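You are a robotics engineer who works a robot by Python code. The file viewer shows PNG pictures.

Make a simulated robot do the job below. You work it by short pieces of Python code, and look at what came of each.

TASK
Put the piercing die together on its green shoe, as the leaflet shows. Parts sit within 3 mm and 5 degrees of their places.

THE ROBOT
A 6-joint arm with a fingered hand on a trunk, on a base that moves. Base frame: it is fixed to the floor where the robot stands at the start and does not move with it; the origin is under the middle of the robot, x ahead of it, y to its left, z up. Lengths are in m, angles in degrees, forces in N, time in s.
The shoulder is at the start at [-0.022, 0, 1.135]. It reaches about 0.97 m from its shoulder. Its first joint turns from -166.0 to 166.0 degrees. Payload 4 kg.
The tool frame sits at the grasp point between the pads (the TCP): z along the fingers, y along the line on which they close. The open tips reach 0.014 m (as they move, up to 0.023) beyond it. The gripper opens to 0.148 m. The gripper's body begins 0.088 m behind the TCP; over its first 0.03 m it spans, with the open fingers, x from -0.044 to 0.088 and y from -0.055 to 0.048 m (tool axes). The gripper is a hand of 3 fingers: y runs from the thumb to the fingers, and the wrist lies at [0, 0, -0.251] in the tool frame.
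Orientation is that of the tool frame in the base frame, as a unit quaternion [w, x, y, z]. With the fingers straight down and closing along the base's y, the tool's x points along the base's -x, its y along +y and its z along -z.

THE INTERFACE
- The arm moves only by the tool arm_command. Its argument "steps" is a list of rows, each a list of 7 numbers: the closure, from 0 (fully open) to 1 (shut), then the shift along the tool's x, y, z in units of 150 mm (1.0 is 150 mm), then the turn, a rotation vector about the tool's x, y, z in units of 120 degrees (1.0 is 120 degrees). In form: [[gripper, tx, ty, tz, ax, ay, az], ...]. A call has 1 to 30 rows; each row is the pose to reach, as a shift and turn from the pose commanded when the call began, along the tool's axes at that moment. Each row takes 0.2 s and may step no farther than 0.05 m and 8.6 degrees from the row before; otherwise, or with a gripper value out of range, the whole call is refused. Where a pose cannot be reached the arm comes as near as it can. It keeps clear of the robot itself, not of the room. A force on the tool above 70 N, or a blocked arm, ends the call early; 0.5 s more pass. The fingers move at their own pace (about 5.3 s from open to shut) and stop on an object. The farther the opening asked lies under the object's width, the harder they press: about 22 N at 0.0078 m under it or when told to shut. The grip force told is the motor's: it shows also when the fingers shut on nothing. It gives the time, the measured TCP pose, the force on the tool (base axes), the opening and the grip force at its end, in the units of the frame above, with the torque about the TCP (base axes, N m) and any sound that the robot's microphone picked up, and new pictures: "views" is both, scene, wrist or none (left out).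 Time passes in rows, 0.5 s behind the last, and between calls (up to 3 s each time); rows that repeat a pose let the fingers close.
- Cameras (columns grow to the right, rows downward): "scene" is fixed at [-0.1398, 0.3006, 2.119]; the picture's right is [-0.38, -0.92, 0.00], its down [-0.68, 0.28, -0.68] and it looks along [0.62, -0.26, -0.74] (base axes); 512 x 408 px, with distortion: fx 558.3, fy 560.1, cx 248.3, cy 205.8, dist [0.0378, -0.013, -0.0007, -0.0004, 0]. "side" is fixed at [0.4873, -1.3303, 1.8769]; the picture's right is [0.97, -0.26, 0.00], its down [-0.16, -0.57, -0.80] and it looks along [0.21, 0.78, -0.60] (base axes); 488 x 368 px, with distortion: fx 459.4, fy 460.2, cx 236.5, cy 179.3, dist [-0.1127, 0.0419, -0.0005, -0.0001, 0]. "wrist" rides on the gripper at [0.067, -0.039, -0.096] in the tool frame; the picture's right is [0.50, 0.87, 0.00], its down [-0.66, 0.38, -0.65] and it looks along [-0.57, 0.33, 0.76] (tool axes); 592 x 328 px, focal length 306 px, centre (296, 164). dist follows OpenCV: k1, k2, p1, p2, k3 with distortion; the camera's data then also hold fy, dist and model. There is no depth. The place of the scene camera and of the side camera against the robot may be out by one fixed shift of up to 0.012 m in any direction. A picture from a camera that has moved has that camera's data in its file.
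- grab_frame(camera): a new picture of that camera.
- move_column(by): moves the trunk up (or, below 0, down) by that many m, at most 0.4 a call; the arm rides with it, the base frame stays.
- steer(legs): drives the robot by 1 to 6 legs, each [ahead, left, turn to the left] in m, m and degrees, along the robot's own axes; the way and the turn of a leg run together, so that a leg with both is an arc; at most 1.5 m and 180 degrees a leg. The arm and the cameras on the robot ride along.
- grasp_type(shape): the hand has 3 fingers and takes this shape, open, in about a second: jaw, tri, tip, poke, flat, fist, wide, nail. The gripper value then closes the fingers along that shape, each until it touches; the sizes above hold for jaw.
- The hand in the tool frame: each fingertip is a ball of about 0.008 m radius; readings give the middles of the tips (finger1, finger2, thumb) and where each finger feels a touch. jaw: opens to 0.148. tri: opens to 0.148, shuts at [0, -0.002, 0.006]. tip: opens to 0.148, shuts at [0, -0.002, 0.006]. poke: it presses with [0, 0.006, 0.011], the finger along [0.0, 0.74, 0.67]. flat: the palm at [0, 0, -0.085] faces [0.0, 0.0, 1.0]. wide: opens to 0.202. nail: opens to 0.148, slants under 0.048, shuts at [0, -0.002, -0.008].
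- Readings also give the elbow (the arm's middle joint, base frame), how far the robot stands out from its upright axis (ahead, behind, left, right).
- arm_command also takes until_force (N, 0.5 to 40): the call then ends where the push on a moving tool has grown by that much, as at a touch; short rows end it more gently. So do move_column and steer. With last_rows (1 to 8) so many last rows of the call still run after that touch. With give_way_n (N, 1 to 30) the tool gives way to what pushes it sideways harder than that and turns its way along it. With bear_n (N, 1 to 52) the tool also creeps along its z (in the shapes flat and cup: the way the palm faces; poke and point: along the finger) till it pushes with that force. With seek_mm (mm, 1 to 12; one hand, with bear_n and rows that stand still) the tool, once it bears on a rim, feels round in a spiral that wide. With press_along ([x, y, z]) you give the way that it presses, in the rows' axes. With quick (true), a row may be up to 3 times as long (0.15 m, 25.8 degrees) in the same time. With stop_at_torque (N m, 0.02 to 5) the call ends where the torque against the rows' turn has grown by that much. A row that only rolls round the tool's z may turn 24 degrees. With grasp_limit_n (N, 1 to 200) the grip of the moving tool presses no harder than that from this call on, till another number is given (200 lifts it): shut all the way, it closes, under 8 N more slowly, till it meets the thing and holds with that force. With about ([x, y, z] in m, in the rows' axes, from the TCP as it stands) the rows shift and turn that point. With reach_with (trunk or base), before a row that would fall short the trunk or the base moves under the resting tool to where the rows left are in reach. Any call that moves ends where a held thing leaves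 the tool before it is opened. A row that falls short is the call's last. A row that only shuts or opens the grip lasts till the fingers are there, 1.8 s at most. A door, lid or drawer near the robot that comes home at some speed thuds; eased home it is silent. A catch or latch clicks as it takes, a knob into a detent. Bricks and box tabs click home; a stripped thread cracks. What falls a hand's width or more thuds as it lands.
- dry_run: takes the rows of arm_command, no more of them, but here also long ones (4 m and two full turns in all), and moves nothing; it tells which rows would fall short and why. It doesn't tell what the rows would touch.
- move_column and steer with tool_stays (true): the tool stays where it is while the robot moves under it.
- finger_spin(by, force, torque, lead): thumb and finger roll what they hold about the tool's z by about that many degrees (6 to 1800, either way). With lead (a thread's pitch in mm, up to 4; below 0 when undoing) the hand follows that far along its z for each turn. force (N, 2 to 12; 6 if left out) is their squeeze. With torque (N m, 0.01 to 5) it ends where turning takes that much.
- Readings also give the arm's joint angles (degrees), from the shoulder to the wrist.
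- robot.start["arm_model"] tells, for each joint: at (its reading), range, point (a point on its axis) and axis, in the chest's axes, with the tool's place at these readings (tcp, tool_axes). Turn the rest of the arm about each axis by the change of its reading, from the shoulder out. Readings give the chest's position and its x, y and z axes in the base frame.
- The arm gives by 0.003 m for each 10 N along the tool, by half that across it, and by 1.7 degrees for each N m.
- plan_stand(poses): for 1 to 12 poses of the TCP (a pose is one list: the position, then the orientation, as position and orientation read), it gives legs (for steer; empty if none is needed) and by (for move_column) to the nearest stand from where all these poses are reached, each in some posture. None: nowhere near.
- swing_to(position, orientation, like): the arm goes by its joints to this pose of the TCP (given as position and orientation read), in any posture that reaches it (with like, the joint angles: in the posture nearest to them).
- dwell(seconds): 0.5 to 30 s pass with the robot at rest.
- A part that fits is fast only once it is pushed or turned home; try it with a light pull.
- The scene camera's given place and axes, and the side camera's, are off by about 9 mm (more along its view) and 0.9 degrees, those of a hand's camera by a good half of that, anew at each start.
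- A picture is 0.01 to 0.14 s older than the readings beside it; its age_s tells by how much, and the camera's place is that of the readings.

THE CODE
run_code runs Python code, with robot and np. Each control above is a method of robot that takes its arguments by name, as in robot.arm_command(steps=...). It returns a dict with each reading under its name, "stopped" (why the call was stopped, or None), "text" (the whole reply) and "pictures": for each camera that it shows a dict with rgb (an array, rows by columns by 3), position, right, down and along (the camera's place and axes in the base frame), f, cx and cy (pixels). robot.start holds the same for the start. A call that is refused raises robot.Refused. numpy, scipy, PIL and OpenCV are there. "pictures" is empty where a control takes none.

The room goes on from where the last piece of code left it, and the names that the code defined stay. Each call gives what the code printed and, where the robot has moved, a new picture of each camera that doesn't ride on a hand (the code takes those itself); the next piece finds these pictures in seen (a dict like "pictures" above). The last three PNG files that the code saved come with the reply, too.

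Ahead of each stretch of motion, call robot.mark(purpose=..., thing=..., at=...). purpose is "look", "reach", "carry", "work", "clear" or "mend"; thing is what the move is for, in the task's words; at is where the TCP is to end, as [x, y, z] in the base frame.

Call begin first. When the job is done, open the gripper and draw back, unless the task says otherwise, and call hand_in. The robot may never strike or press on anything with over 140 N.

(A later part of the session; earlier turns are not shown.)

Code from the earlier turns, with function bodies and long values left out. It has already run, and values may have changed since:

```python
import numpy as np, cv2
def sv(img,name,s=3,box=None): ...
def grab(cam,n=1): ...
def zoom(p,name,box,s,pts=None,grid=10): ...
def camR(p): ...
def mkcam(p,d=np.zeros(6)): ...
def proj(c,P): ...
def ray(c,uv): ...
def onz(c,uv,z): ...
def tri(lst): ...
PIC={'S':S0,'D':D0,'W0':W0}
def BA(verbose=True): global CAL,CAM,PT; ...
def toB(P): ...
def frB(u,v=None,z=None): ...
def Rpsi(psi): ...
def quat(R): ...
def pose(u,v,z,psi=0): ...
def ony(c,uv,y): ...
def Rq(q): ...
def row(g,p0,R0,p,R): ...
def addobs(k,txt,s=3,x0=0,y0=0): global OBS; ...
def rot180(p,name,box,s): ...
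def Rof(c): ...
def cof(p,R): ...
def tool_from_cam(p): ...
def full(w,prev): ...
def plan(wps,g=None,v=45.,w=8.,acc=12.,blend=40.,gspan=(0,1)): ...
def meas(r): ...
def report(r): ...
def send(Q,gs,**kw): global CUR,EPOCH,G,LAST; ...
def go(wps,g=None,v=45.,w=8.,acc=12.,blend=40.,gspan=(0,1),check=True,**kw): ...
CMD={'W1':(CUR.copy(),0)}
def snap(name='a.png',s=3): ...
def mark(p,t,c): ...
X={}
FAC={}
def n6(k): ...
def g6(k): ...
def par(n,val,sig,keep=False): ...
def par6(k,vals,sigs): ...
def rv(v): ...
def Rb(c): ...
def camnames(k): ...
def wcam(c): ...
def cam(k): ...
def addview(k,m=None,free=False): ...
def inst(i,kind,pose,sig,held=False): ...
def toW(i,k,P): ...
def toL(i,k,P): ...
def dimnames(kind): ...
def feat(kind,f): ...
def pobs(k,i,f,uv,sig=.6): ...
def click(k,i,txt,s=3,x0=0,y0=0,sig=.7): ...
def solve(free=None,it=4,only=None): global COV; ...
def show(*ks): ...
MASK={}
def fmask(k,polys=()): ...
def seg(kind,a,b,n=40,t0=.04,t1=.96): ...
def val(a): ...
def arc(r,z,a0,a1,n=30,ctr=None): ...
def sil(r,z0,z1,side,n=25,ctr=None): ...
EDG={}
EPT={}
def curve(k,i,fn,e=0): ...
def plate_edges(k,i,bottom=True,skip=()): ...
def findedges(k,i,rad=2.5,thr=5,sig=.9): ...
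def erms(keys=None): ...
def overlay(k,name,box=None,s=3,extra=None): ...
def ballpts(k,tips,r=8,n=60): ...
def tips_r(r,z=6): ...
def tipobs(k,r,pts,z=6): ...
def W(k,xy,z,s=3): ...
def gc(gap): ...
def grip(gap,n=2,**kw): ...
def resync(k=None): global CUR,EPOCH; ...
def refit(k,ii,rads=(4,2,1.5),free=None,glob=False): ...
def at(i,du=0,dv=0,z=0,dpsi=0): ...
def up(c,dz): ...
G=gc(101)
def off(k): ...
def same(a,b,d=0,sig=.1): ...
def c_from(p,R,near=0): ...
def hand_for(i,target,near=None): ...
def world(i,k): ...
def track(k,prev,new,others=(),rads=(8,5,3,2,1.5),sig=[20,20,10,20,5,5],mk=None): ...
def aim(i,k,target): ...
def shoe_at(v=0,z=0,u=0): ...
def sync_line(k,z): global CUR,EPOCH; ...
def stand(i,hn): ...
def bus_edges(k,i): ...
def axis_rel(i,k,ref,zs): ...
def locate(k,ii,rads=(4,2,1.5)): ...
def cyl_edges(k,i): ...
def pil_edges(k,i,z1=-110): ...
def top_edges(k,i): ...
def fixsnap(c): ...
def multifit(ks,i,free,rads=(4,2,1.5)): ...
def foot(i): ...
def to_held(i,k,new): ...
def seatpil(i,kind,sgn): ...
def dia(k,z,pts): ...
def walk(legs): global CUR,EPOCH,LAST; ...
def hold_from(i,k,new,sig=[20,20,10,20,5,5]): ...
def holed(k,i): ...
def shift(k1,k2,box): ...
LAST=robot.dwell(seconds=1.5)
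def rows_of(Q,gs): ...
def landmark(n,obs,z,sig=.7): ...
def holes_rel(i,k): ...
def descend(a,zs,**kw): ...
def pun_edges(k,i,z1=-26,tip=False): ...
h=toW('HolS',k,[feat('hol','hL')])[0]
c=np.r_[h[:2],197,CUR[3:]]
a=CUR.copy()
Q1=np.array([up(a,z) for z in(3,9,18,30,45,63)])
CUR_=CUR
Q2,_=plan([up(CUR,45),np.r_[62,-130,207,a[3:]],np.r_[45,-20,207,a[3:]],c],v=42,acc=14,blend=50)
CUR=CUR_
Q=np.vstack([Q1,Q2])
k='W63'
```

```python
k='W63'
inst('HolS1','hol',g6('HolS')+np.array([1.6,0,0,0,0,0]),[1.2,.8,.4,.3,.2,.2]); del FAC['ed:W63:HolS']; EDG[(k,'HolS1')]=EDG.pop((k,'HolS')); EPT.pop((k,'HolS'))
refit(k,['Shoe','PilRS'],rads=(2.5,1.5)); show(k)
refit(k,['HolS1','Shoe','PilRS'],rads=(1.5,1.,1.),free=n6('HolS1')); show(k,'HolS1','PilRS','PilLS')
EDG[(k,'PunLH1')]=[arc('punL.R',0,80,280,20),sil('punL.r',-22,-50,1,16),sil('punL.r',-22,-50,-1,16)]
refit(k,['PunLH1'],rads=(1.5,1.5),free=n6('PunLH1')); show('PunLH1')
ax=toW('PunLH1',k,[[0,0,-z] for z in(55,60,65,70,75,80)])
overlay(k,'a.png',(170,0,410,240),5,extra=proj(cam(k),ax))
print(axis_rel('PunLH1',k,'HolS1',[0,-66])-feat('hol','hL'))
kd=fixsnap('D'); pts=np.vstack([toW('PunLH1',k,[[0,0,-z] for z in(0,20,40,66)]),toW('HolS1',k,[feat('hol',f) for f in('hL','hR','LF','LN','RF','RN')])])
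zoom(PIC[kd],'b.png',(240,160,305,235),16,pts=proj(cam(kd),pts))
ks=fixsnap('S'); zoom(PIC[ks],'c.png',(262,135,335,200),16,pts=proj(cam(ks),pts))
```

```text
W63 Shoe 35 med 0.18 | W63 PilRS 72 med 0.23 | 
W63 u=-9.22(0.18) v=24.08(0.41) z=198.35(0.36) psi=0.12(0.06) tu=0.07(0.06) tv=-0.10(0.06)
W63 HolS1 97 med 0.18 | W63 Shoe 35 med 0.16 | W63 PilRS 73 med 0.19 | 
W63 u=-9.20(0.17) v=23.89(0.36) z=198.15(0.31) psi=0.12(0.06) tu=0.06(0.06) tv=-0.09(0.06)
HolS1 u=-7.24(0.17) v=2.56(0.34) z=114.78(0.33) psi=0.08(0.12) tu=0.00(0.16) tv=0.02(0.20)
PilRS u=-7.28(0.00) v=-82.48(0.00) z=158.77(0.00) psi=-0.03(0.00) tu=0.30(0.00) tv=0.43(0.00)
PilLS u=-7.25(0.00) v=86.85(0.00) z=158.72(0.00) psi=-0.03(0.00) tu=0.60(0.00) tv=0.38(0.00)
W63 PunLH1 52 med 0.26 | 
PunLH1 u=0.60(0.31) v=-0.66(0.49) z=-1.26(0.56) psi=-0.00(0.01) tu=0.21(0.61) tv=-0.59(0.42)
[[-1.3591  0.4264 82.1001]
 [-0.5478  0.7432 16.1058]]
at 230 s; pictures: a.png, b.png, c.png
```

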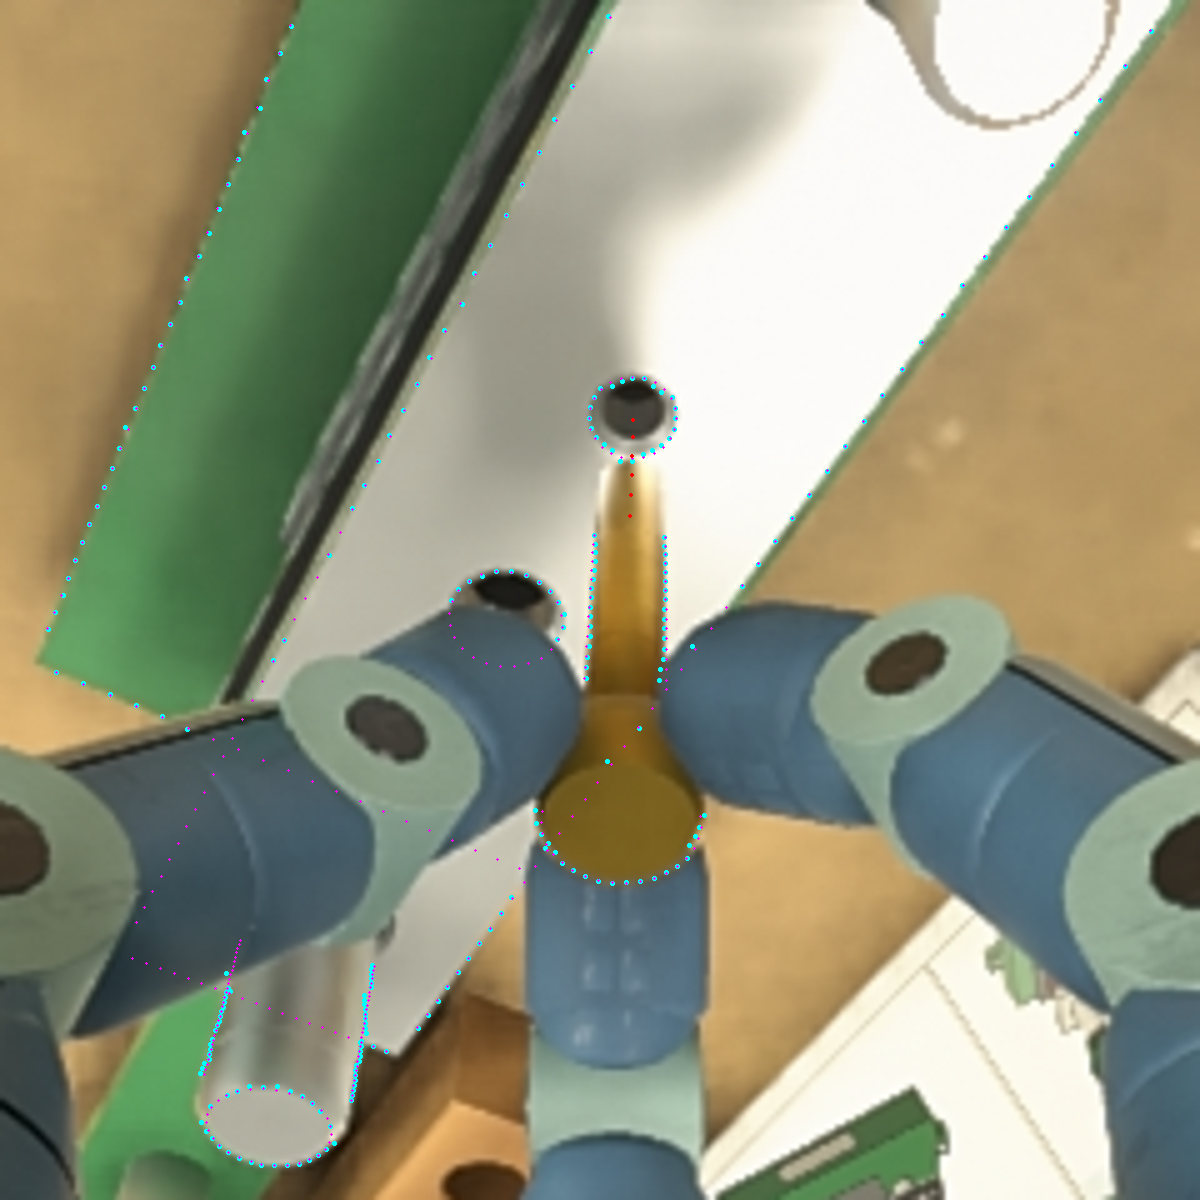

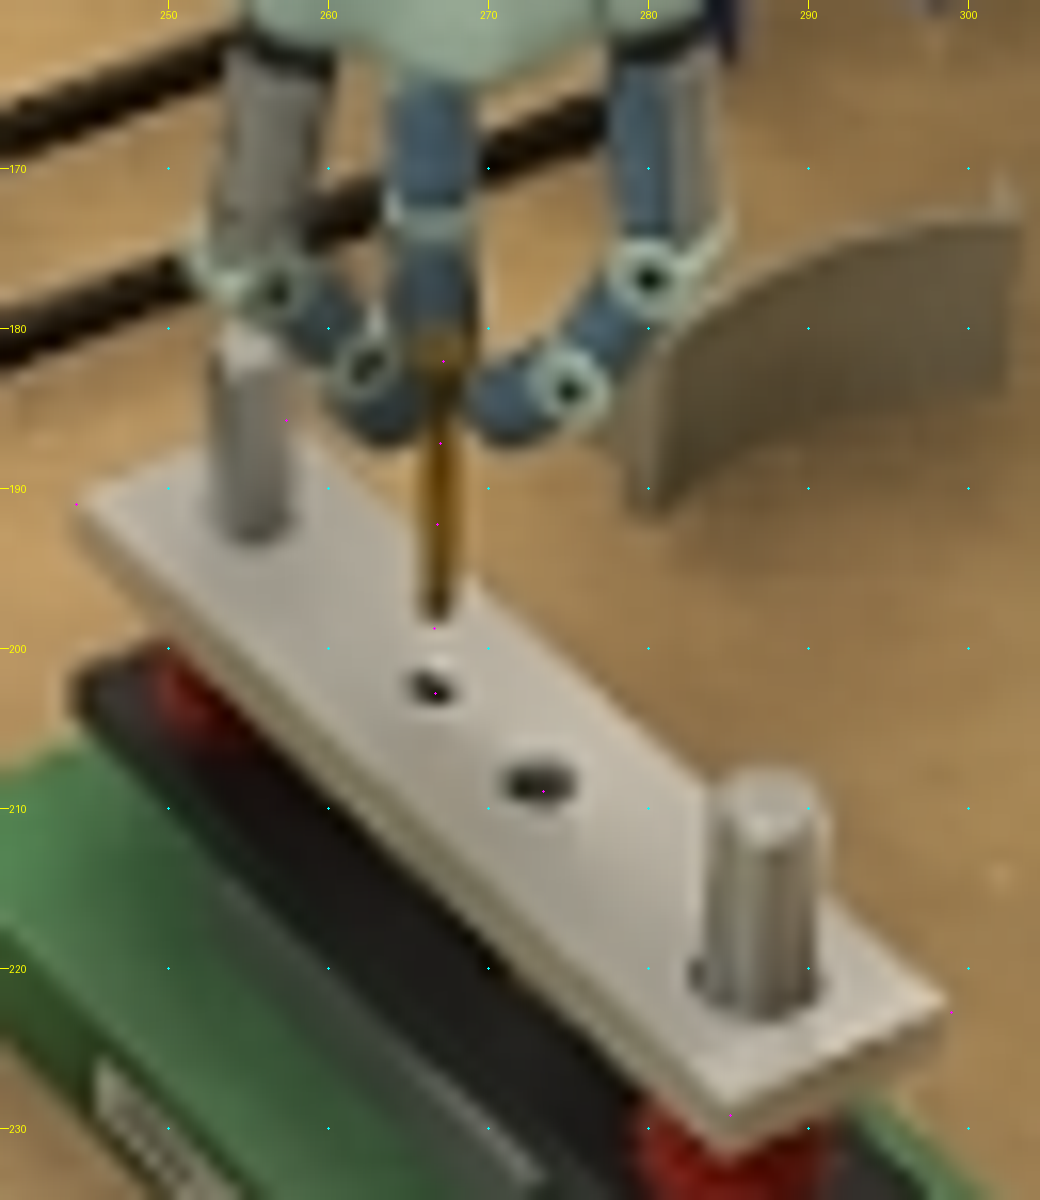

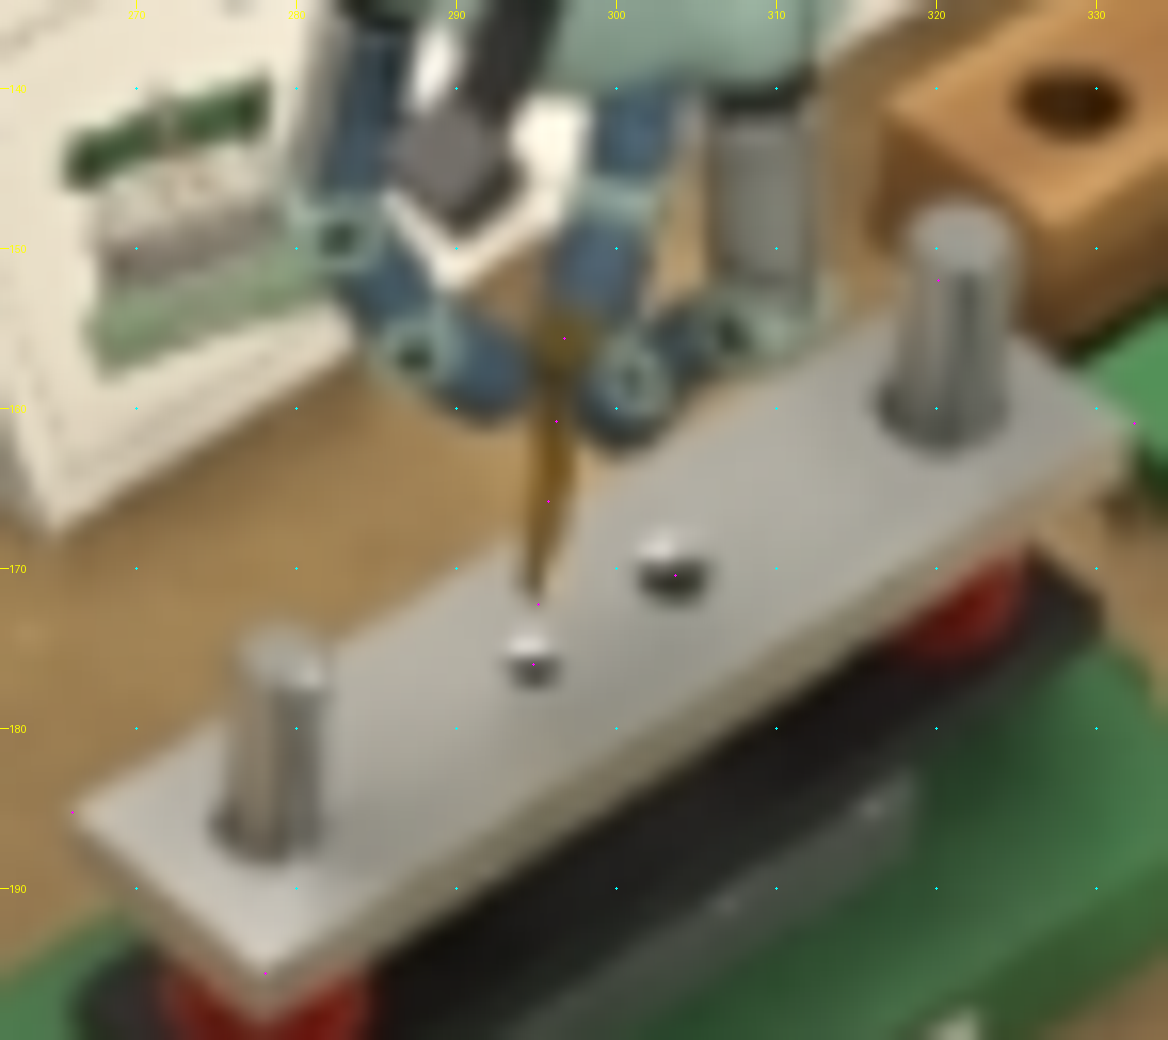

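```python
par('punL.H',64,1)
h=toW('HolS1',k,[feat('hol','hL')])[0]
a=aim('PunLH1',k,np.r_[h[0]-.2,h[1]+.35,188,0,0.1,-.15]); a[3]=CUR[3]; print(a,CUR)
descend(a,[(174,2.5),(132.8,4.6)],until_force=3.5)
k=snap('a.png'); addview(k,meas(LAST),free=True)
```

```text
[ -7.9129  22.4706 188.1169  -0.0344  -0.6293   0.4252] [ -9.0548  22.5342 197.      -0.0344  -0.4506  -0.1076]
rows 17
t 233.6 stop: None | cmd [ -7.91  22.47 132.8   -0.03  -0.63   0.43] meas [ -6.95  21.83 135.2    0.05  -0.3    0.21]
  F(uvz) [0.1 0.8 0.2] T [ 0.02  0.   -0.01] gap 0.0112 grip 9.2 tips [[12.2, 6.2, 6.3], [-11.2, 6.0, 6.1], [0.6, -13.4, 5.1]]
  q [-6.1, 11.3, 0.0, 123.6, -1.6, 38.4, 7.4] {'touch': [[0.0068, 0.0028, 0.0051], [-0.0056, 0.0028, 0.0062], [-0.0004, -0.0075, 0.0048]], "joints allow a turn about the tool's z of": [160.0, -180.0]}
W64 tool from cam [ -8.72  22.9  134.51   0.11  -0.33   0.27]
at 234 s; pictures: scene, side, a.png
```

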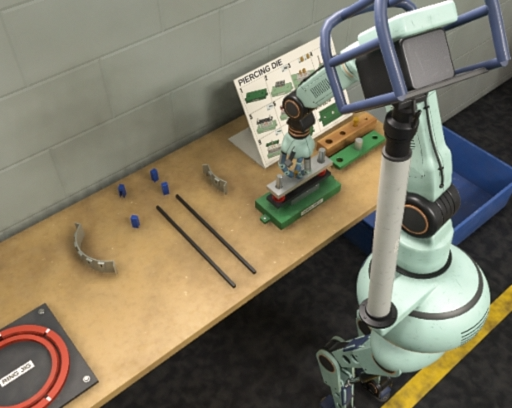

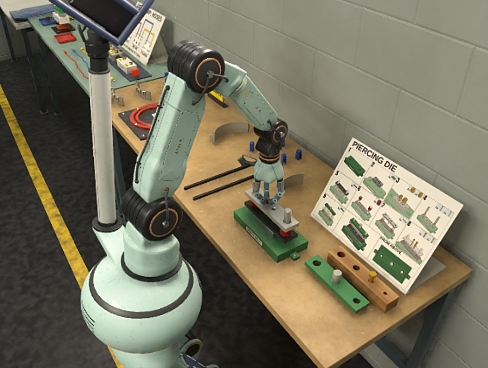

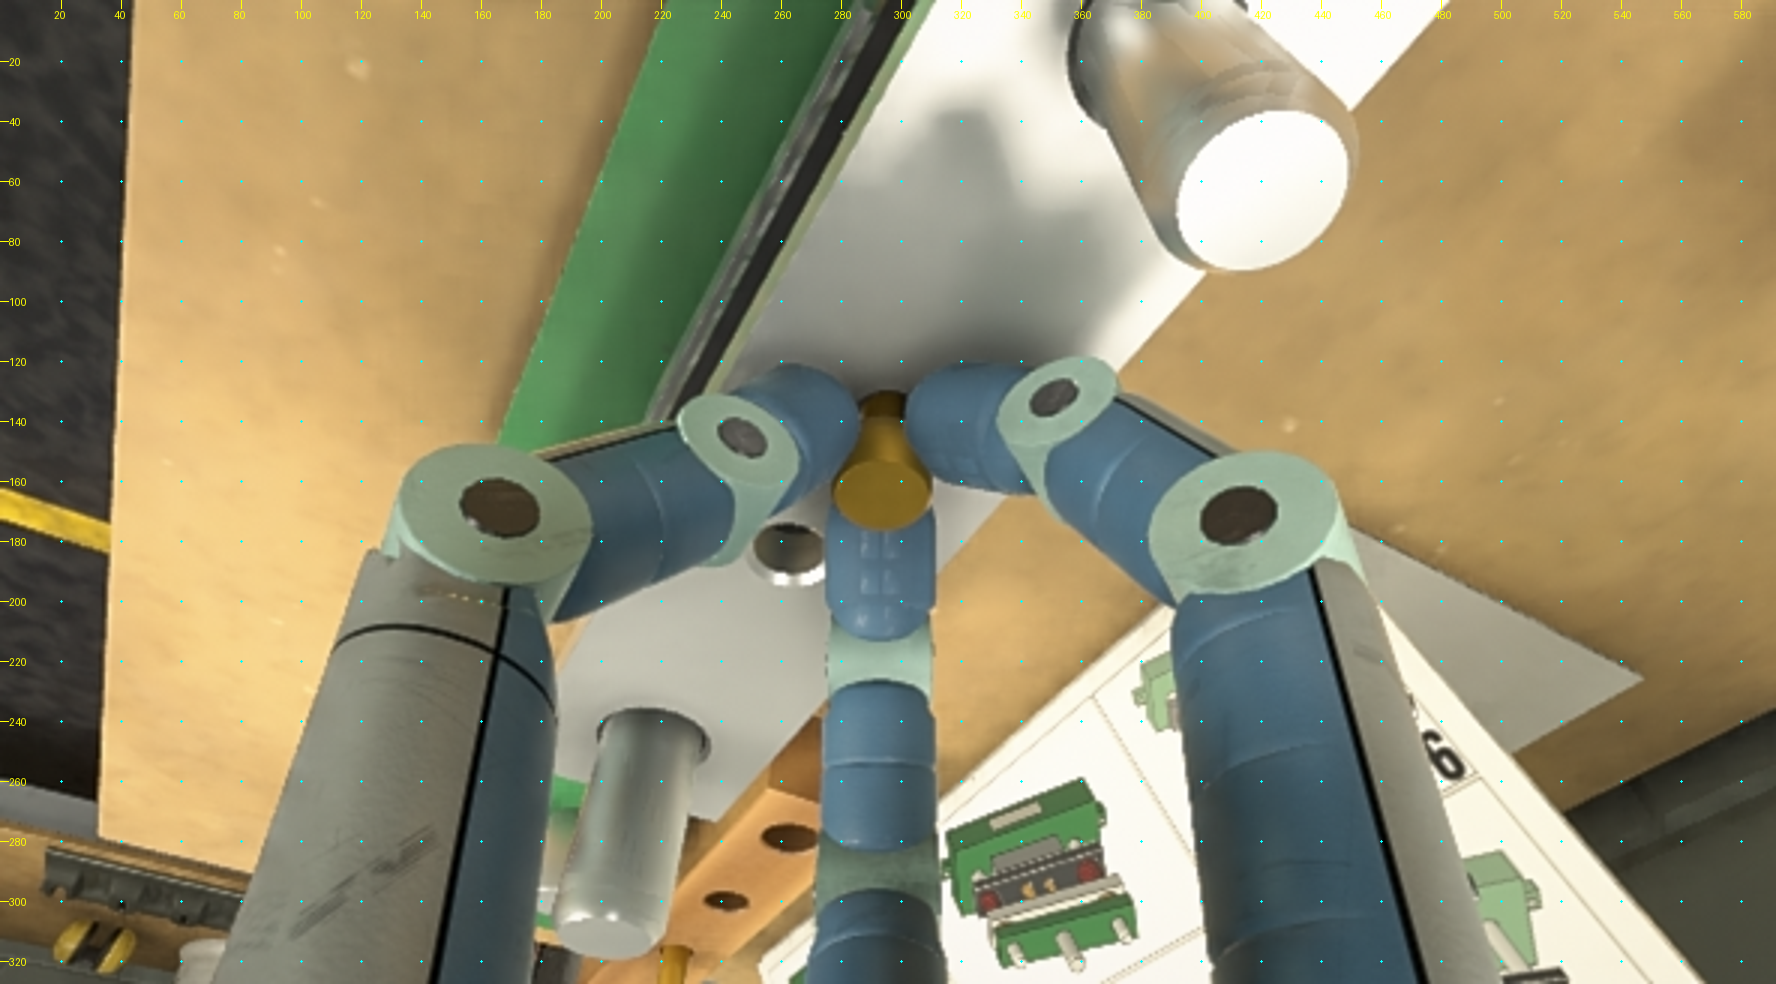

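```python
mark('clear','small punch',np.r_[CUR[:2],195])
q=up(CUR,-2.2)
send(np.array([q,q,q]),np.array([1,gc(34),gc(34)]))
k=snap('a.png'); addview(k,meas(LAST),free=True)
def hol_edges(k,i): return plate_edges(k,i,bottom=False)+[arc('hol.rhR',0,-180,165,24,ctr=lambda:feat('hol','hR'))]
EDG[(k,'HolS1')]=hol_edges(k,'HolS1')
EDG[(k,'Shoe')]=plate_edges(k,'Shoe',skip=('F',)); EDG[(k,'PilRS')]=pil_edges(k,'PilRS',-35); EDG[(k,'PilLS')]=pil_edges(k,'PilLS',-35)
refit(k,['Shoe','PilRS','PilLS'],rads=(5,3,2)); refit(k,['HolS1','Shoe','PilRS','PilLS'],rads=(1.5,1.5)); show(k)
inst('PunLS','punL',np.r_[h[:2],h[2]+10,0,0,0],[.5,.5,4,.01,1,1]); EDG[(k,'PunLS')]=[arc('punL.R',0,-180,172,36),arc('punL.R',-10,-70,70,12)]
refit(k,['PunLS'],rads=(3,2,1.5),free=n6('PunLS')); show('PunLS'); overlay(k,'a.png')
```

```text
t 236.2 stop: None | cmd [ -7.91  22.47 130.6   -0.03  -0.63   0.43] meas [ -6.84  22.22 133.4    0.05  -0.14   0.18]
  F(uvz) [ 0.6 -0.5  2.4] T [ 0.06 -0.03  0.  ] gap 0.0353 grip 0.1 tips [[21.1, 12.0, 6.0], [-22.7, 12.8, 5.2], [0.5, -24.6, 6.3]]
  q [-6.0, 11.5, 0.0, 123.7, -1.4, 38.0, 7.2] {'mean force': [-0.09, 0.92, 2.9], 'touch': [[0.0208, 0.0108, 0.0144], None, None], "joints allow a turn about the tool's z of": [160.0, -180.0]}
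W65 tool from cam [ -8.    22.33 133.53   0.07  -0.11   0.15]
W65 Shoe 29 med 0.61 | W65 PilRS 86 med 0.33 | W65 PilLS 80 med 0.24 | 
W65 HolS1 86 med 0.29 | W65 Shoe 29 med 0.41 | W65 PilRS 84 med 0.30 | W65 PilLS 82 med 0.30 | 
W65 u=-7.18(0.06) v=21.80(0.05) z=132.10(0.12) psi=0.15(0.03) tu=-0.01(0.05) tv=0.28(0.05)
W65 PunLS 46 med 0.25 | 
PunLS u=-7.58(0.23) v=22.36(0.38) z=124.89(0.58) psi=0.00(0.01) tu=0.30(0.87) tv=0.09(0.86)
at 236 s; pictures: scene, side, a.png
```

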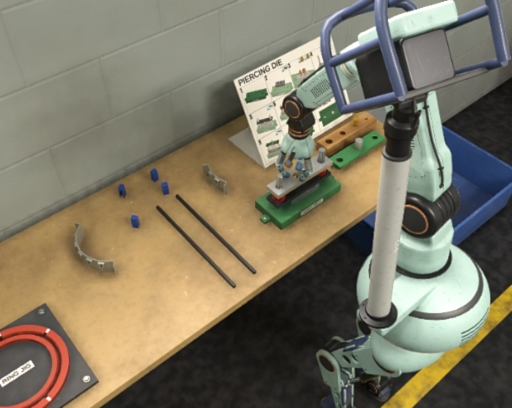

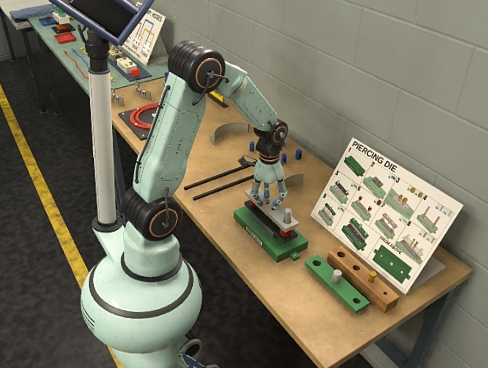

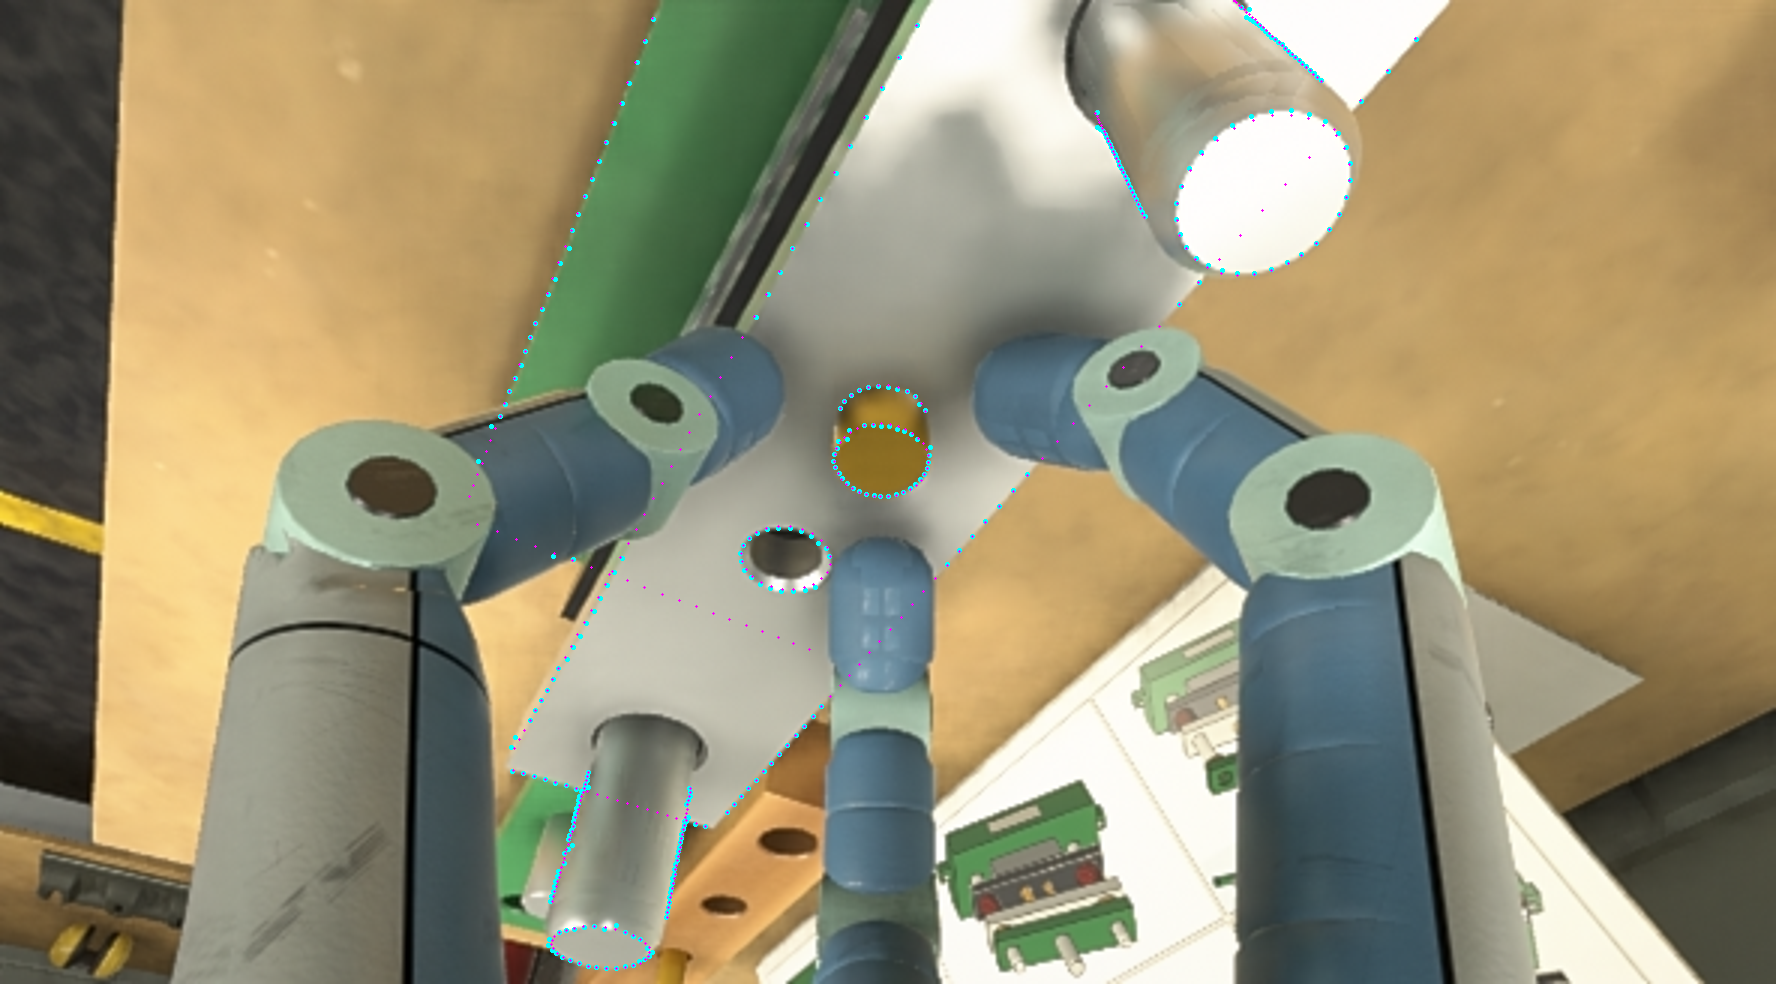

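```python
p=g6('PunR0'); c=np.array([p[0]-1.2,p[1]-1,100,-5,-.4,-.1]); mark('reach','large punch',np.r_[p[:2],76])
a=CUR.copy(); a[2]=208
go([a,np.r_[35,-135,203,-2,-.5,.2],up(c,45)+np.array([-4,14,0,0,0,0]),c],g=gc(42),gspan=(.3,.6),v=45,acc=10,blend=40)
k=snap(None); addview(k,meas(LAST),free=True)
EDG[(k,'Top0')]=top_edges(k,'Top0'); EDG[(k,'PunR0')]=pun_edges(k,'PunR0')+[arc('punR.R',-10,-70,70,12)]
refit(k,['Top0','PunR0'],rads=(5,3,2,1.5)); show(k); overlay(k,'a.png')
```

```text
rows 15
t 239.6 stop: None | cmd [  90.2  -352.89  100.     -5.     -0.4    -0.1 ] meas [  89.96 -353.93   99.     -4.77    0.13   -0.19]
  F(uvz) [ 0.2  0.2 -0.5] T [ 0.01 -0.01 -0.02] gap 0.0426 grip 0.0 tips [[24.6, 13.3, 6.4], [-24.9, 13.6, 4.9], [-0.5, -28.8, 5.8]]
  q [35.1, 39.9, 0.0, 80.9, 5.2, 53.4, -32.9] {"joints allow a turn about the tool's z of": [200.0, -140.0]}
W66 tool from cam [  89.73 -351.38   97.67   -4.89    0.11   -0.01]
W66 Top0 46 med 0.12 | W66 PunR0 67 med 0.48 | 
W66 u=90.60(0.10) v=-352.75(0.19) z=97.93(0.26) psi=-4.82(0.06) tu=0.10(0.06) tv=-0.10(0.06)
at 240 s; pictures: scene, side, a.png
```

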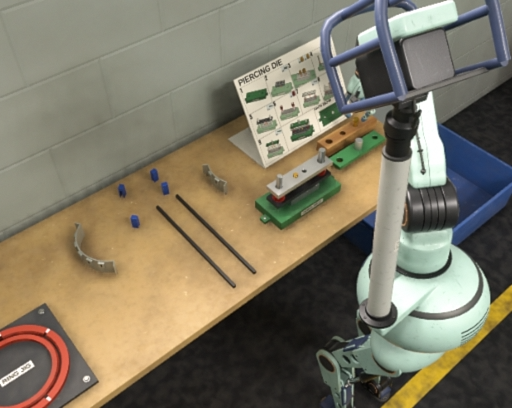

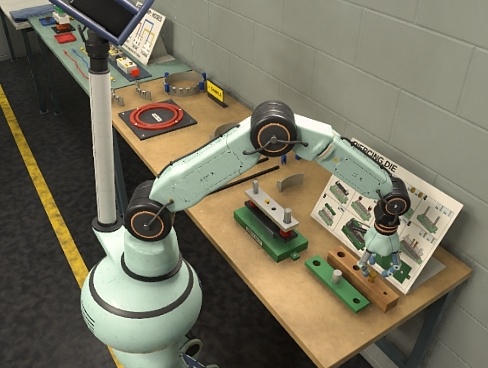

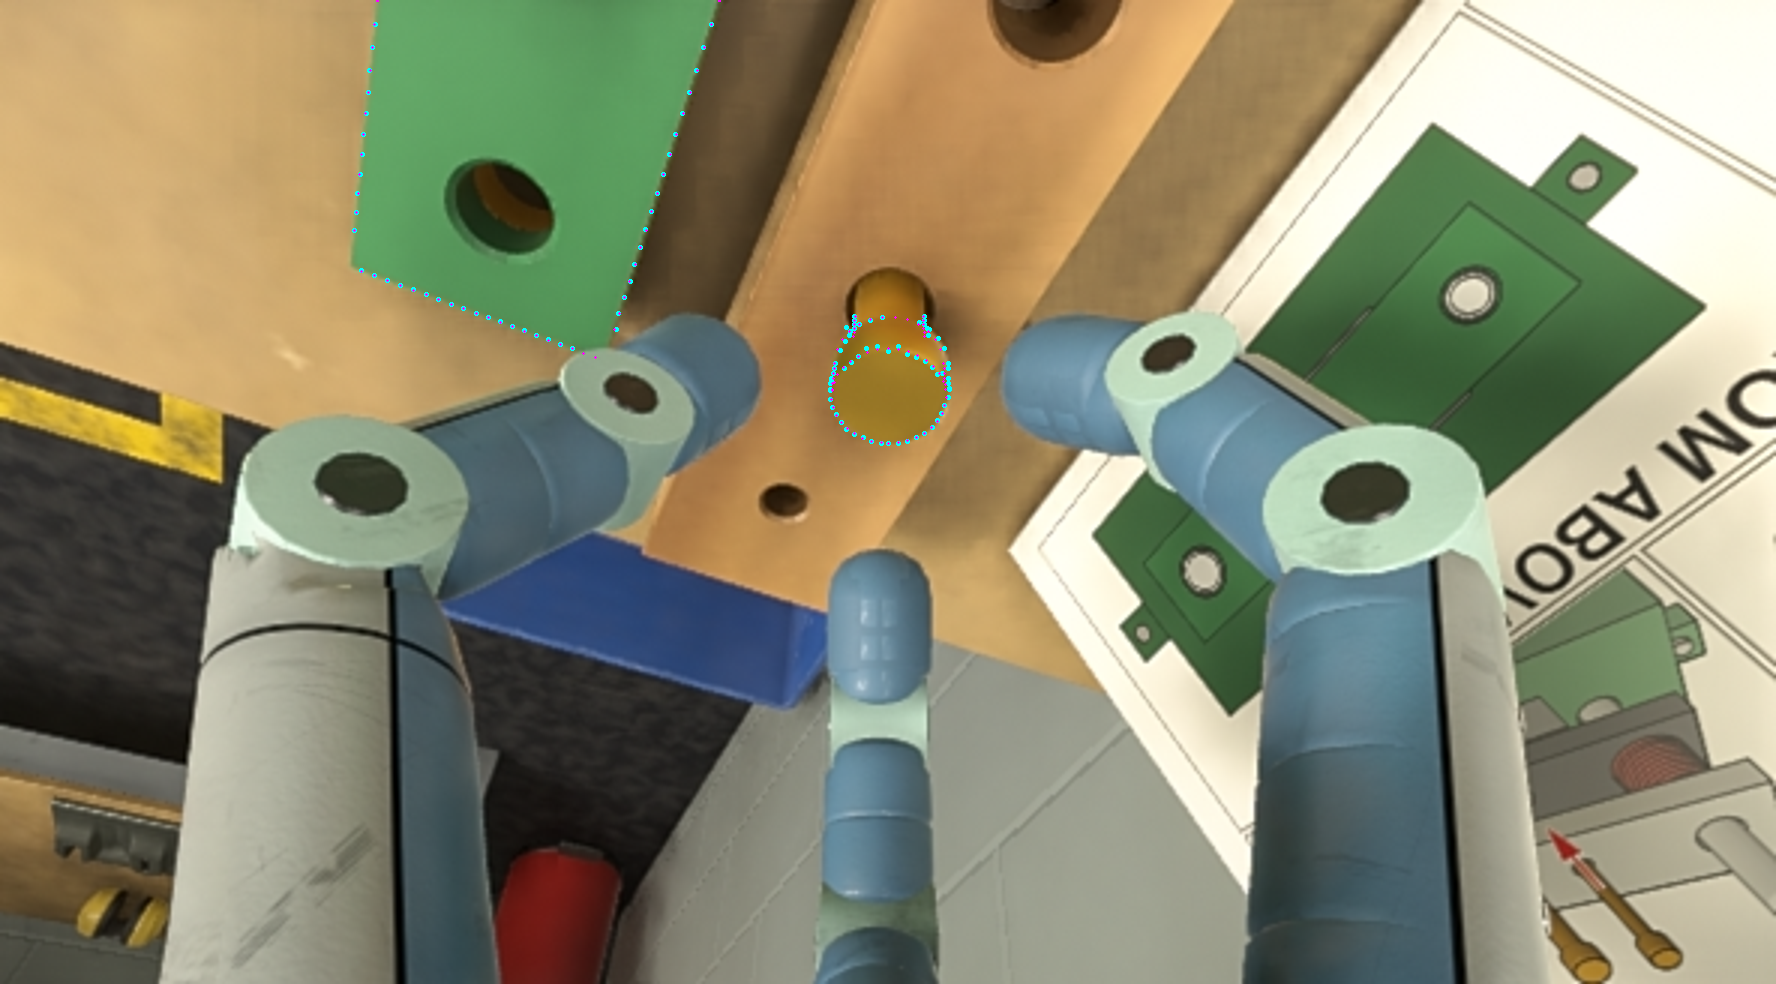

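```python
p=g6('PunR0'); tgt=np.array([p[0]-.5,p[1]+.3,p[2]+2.2,-5,0,0]); c=tgt-(g6(k)-CMD[k][0]); c[3:]=CUR[3:]; print(c)
go([c],g=gc(32),v=12,acc=4,grasp_limit_n=10)
grip(0,n=1,grasp_limit_n=10)
k=snap(None); addview(k,meas(LAST),free=True)
EDG[(k,'Top0')]=top_edges(k,'Top0'); refit(k,['Top0'],rads=(5,3,2,1.5)); show(k)
hold_from('PunR0',k,'PunRH',sig=[1.5,1.5,.8,.01,.7,.7]); show('PunRH')
EDG[(k,'PunRH')]=[arc('punR.R',0,-180,172,36)]; MASK[k][100:185,268:320]=False
refit(k,['PunRH'],rads=(3,2,1.5),free=n6('PunRH')); show('PunRH'); overlay(k,'a.png')
```

```text
[  90.492  -351.7291   77.7897   -5.       -0.4      -0.1   ]
rows 5
t 240.9 stop: None | cmd [  90.49 -351.73   77.79   -5.     -0.4    -0.1 ] meas [  90.89 -351.29   76.1    -4.86    0.13   -0.19]
  F(uvz) [ 0.9  0.8 -0.3] T [-0.    0.03  0.  ] gap 0.0316 grip 0.0 tips [[16.5, 9.0, 5.3], [-17.0, 10.0, 4.7], [-0.3, -22.3, 4.6]]
  q [34.7, 41.6, 0.0, 81.8, 5.3, 50.9, -32.8] {"joints allow a turn about the tool's z of": [200.0, -140.0]}
t 242.3 stop: None | cmd [  90.49 -351.73   77.79   -5.     -0.4    -0.1 ] meas [  92.73 -351.75   76.     -4.86    0.13   -0.19]
  F(uvz) [0.2 0.3 0.5] T [-0.   -0.01  0.02] gap 0.0161 grip 9.1 tips [[14.0, 8.2, 6.3], [-12.9, 7.8, 6.6], [0.4, -15.0, 5.0]]
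  q [34.7, 41.7, 0.0, 81.8, 5.3, 50.8, -32.8] {'mean force': [-0.03, 0.08, 0.35], 'touch': [[0.009, 0.005, 0.0049], [-0.009, 0.005, 0.0058], [0.0003, -0.0099, 0.0046]], "joints allow a turn about the tool's z of": [200.0, -140.0]}
W67 tool from cam [  89.91 -349.83   74.91   -4.8     0.12   -0.08]
W67 Top0 52 med 0.09 | 
W67 u=90.67(0.12) v=-350.56(0.33) z=75.66(0.34) psi=-4.83(0.06) tu=0.12(0.06) tv=-0.13(0.06)
PunRH u=0.83(0.00) v=-1.27(0.00) z=-2.14(0.00) psi=4.83(0.00) tu=-0.14(0.00) tv=0.12(0.00)
W67 PunRH 36 med 0.20 | 
PunRH u=0.80(0.28) v=-0.68(0.47) z=-2.58(0.61) psi=4.83(0.01) tu=0.06(0.62) tv=0.17(0.64)
at 242 s; pictures: scene, side, a.png
```

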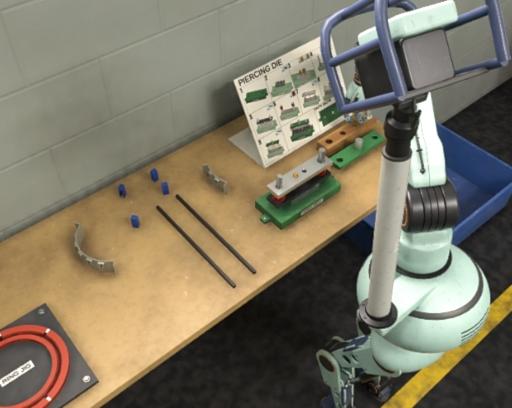

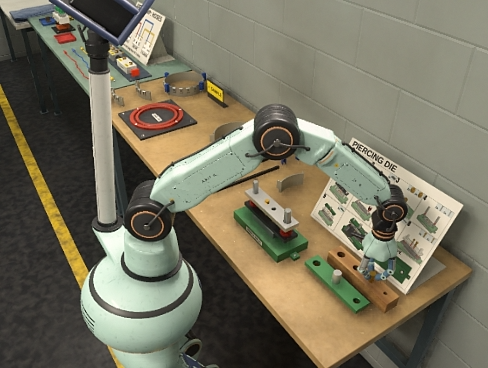

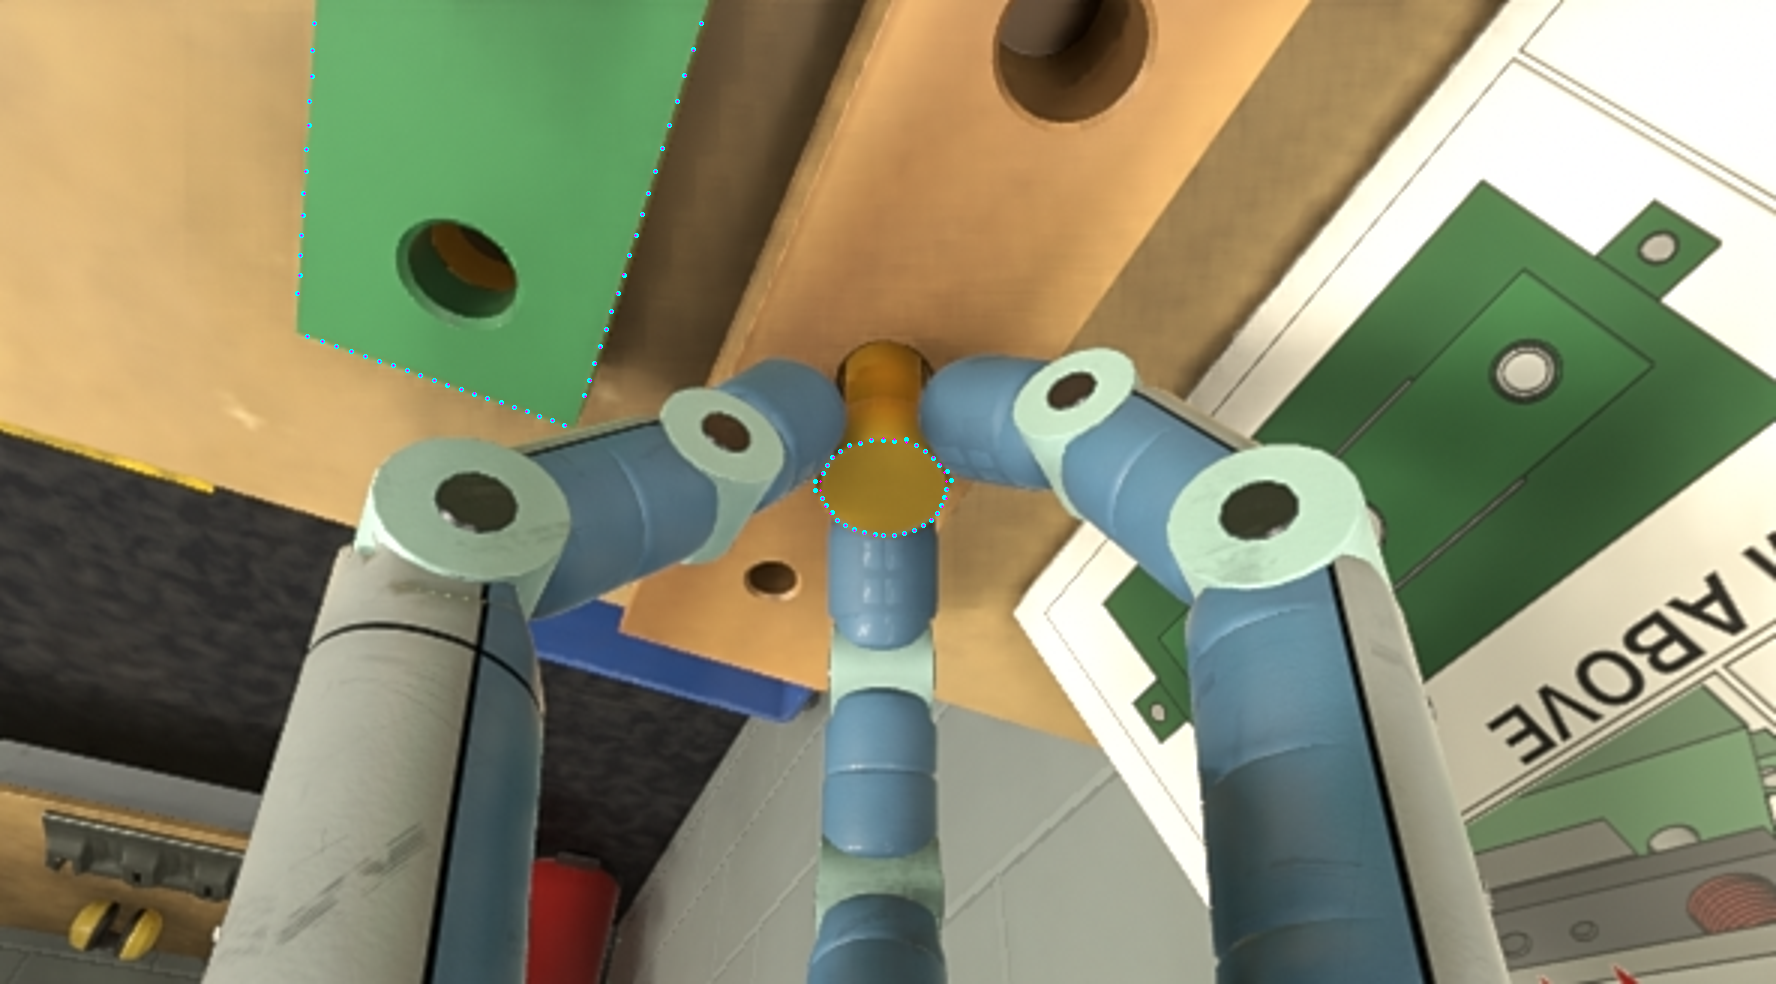

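```python
h=toW('HolS1',k,[feat('hol','hR')])[0]; print(h)
a=CUR.copy(); c=np.r_[h[0]-.7,h[1]-.4,192,-5,-.5,0]; mark('carry','large punch',np.r_[h[:2],133])
go([up(a,112),np.r_[62,-140,205,a[3:]],np.r_[35,-38,203,a[3:]],c],v=42,acc=6,blend=50)
k=snap(None); addview(k,meas(LAST),free=True)
EDG[(k,'Shoe')]=plate_edges(k,'Shoe',skip=('F',)); EDG[(k,'PilRS')]=pil_edges(k,'PilRS',-35); EDG[(k,'PunLS')]=[arc('punL.R',0,-180,172,36),arc('punL.R',-10,-70,70,12)]
refit(k,['Shoe','PilRS','PunLS'],rads=(4,2.5,1.5)); show(k)
inst('HolS2','hol',g6('HolS1'),[.5,.5,.3,.3,.2,.2]); EDG[(k,'HolS2')]=hol_edges(k,'HolS2')
refit(k,['HolS2','Shoe','PilRS','PunLS'],rads=(1.5,1.,1.),free=n6('HolS2')); show(k,'HolS2')
inst('PunRH1','punR',g6('PunRH'),[.7,.7,.6,.01,.7,.7],held=True); MASK[k][80:185,272:316]=False
EDG[(k,'PunRH1')]=[arc('punR.R',0,80,280,20),sil('punR.r',-25,-50,1,16),sil('punR.r',-25,-50,-1,16)]
refit(k,['PunRH1'],rads=(2.5,1.5,1.5),free=n6('PunRH1')+['punR.r']); show('PunRH1','punR')
ax=toW('PunRH1',k,[[0,0,-z] for z in(55,60,64)])
overlay(k,'a.png',(170,0,410,240),5,extra=proj(cam(k),ax))
print(axis_rel('PunRH1',k,'HolS2',[0,-64])-feat('hol','hR'))
kd=fixsnap('D'); pts=np.vstack([toW('PunRH1',k,[[0,0,-z] for z in(0,20,40,64)]),toW('HolS2',k,[feat('hol',f) for f in('hL','hR','LF','LN','RF','RN')])])
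zoom(PIC[kd],'b.png',(240,160,305,235),16,pts=proj(cam(kd),pts))
```

```text
[ -7.2153 -13.2314 114.7835]
rows 18
t 246.3 stop: None | cmd [ -7.92 -13.63 192.    -5.    -0.5   -0.  ] meas [ -7.95 -14.18 193.2   -4.86   0.03  -0.25]
  F(uvz) [ 0.1 -0.3 -0.6] T [-0.01  0.01 -0.02] gap 0.0161 grip 9.9 tips [[12.9, 7.6, 6.7], [-13.1, 7.2, 6.0], [0.4, -15.0, 5.0]]
  q [-0.6, 4.6, 0.0, 120.9, -0.1, 47.3, 5.7] {'touch': [[0.0082, 0.0053, 0.0047], [-0.0094, 0.0045, 0.0064], [-0.0016, -0.0104, 0.0053]], "joints allow a turn about the tool's z of": [160.0, -170.0]}
W68 tool from cam [ -7.11 -12.08 193.31  -4.81   0.03  -0.09]
W68 Shoe 29 med 0.17 | W68 PilRS 44 med 0.35 | W68 PunLS 45 med 0.47 | 
W68 u=-6.99(0.13) v=-13.37(0.18) z=192.62(0.28) psi=-4.82(0.06) tu=0.04(0.06) tv=-0.15(0.06)
W68 HolS2 49 med 0.09 | W68 Shoe 29 med 0.16 | W68 PilRS 49 med 0.31 | W68 PunLS 43 med 0.50 | 
W68 u=-6.93(0.13) v=-13.31(0.17) z=192.56(0.26) psi=-4.80(0.05) tu=0.04(0.06) tv=-0.14(0.06)
HolS2 u=-7.11(0.17) v=2.26(0.25) z=114.90(0.28) psi=-0.07(0.20) tu=-0.00(0.17) tv=0.01(0.20)
W68 PunRH1 51 med 0.11 | 
PunRH1 u=0.64(0.25) v=-0.82(0.40) z=-2.58(0.45) psi=4.83(0.01) tu=-0.06(0.61) tv=0.20(0.40)
punR R=9.51(0.00) r=6.44(0.08) h=11.26(0.00) H=64.00(0.00)
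[[ 0.7592 -0.6365 75.0859]
 [ 0.7005 -0.6361 11.086 ]]
at 246 s; pictures: scene, side, a.png, b.png
```

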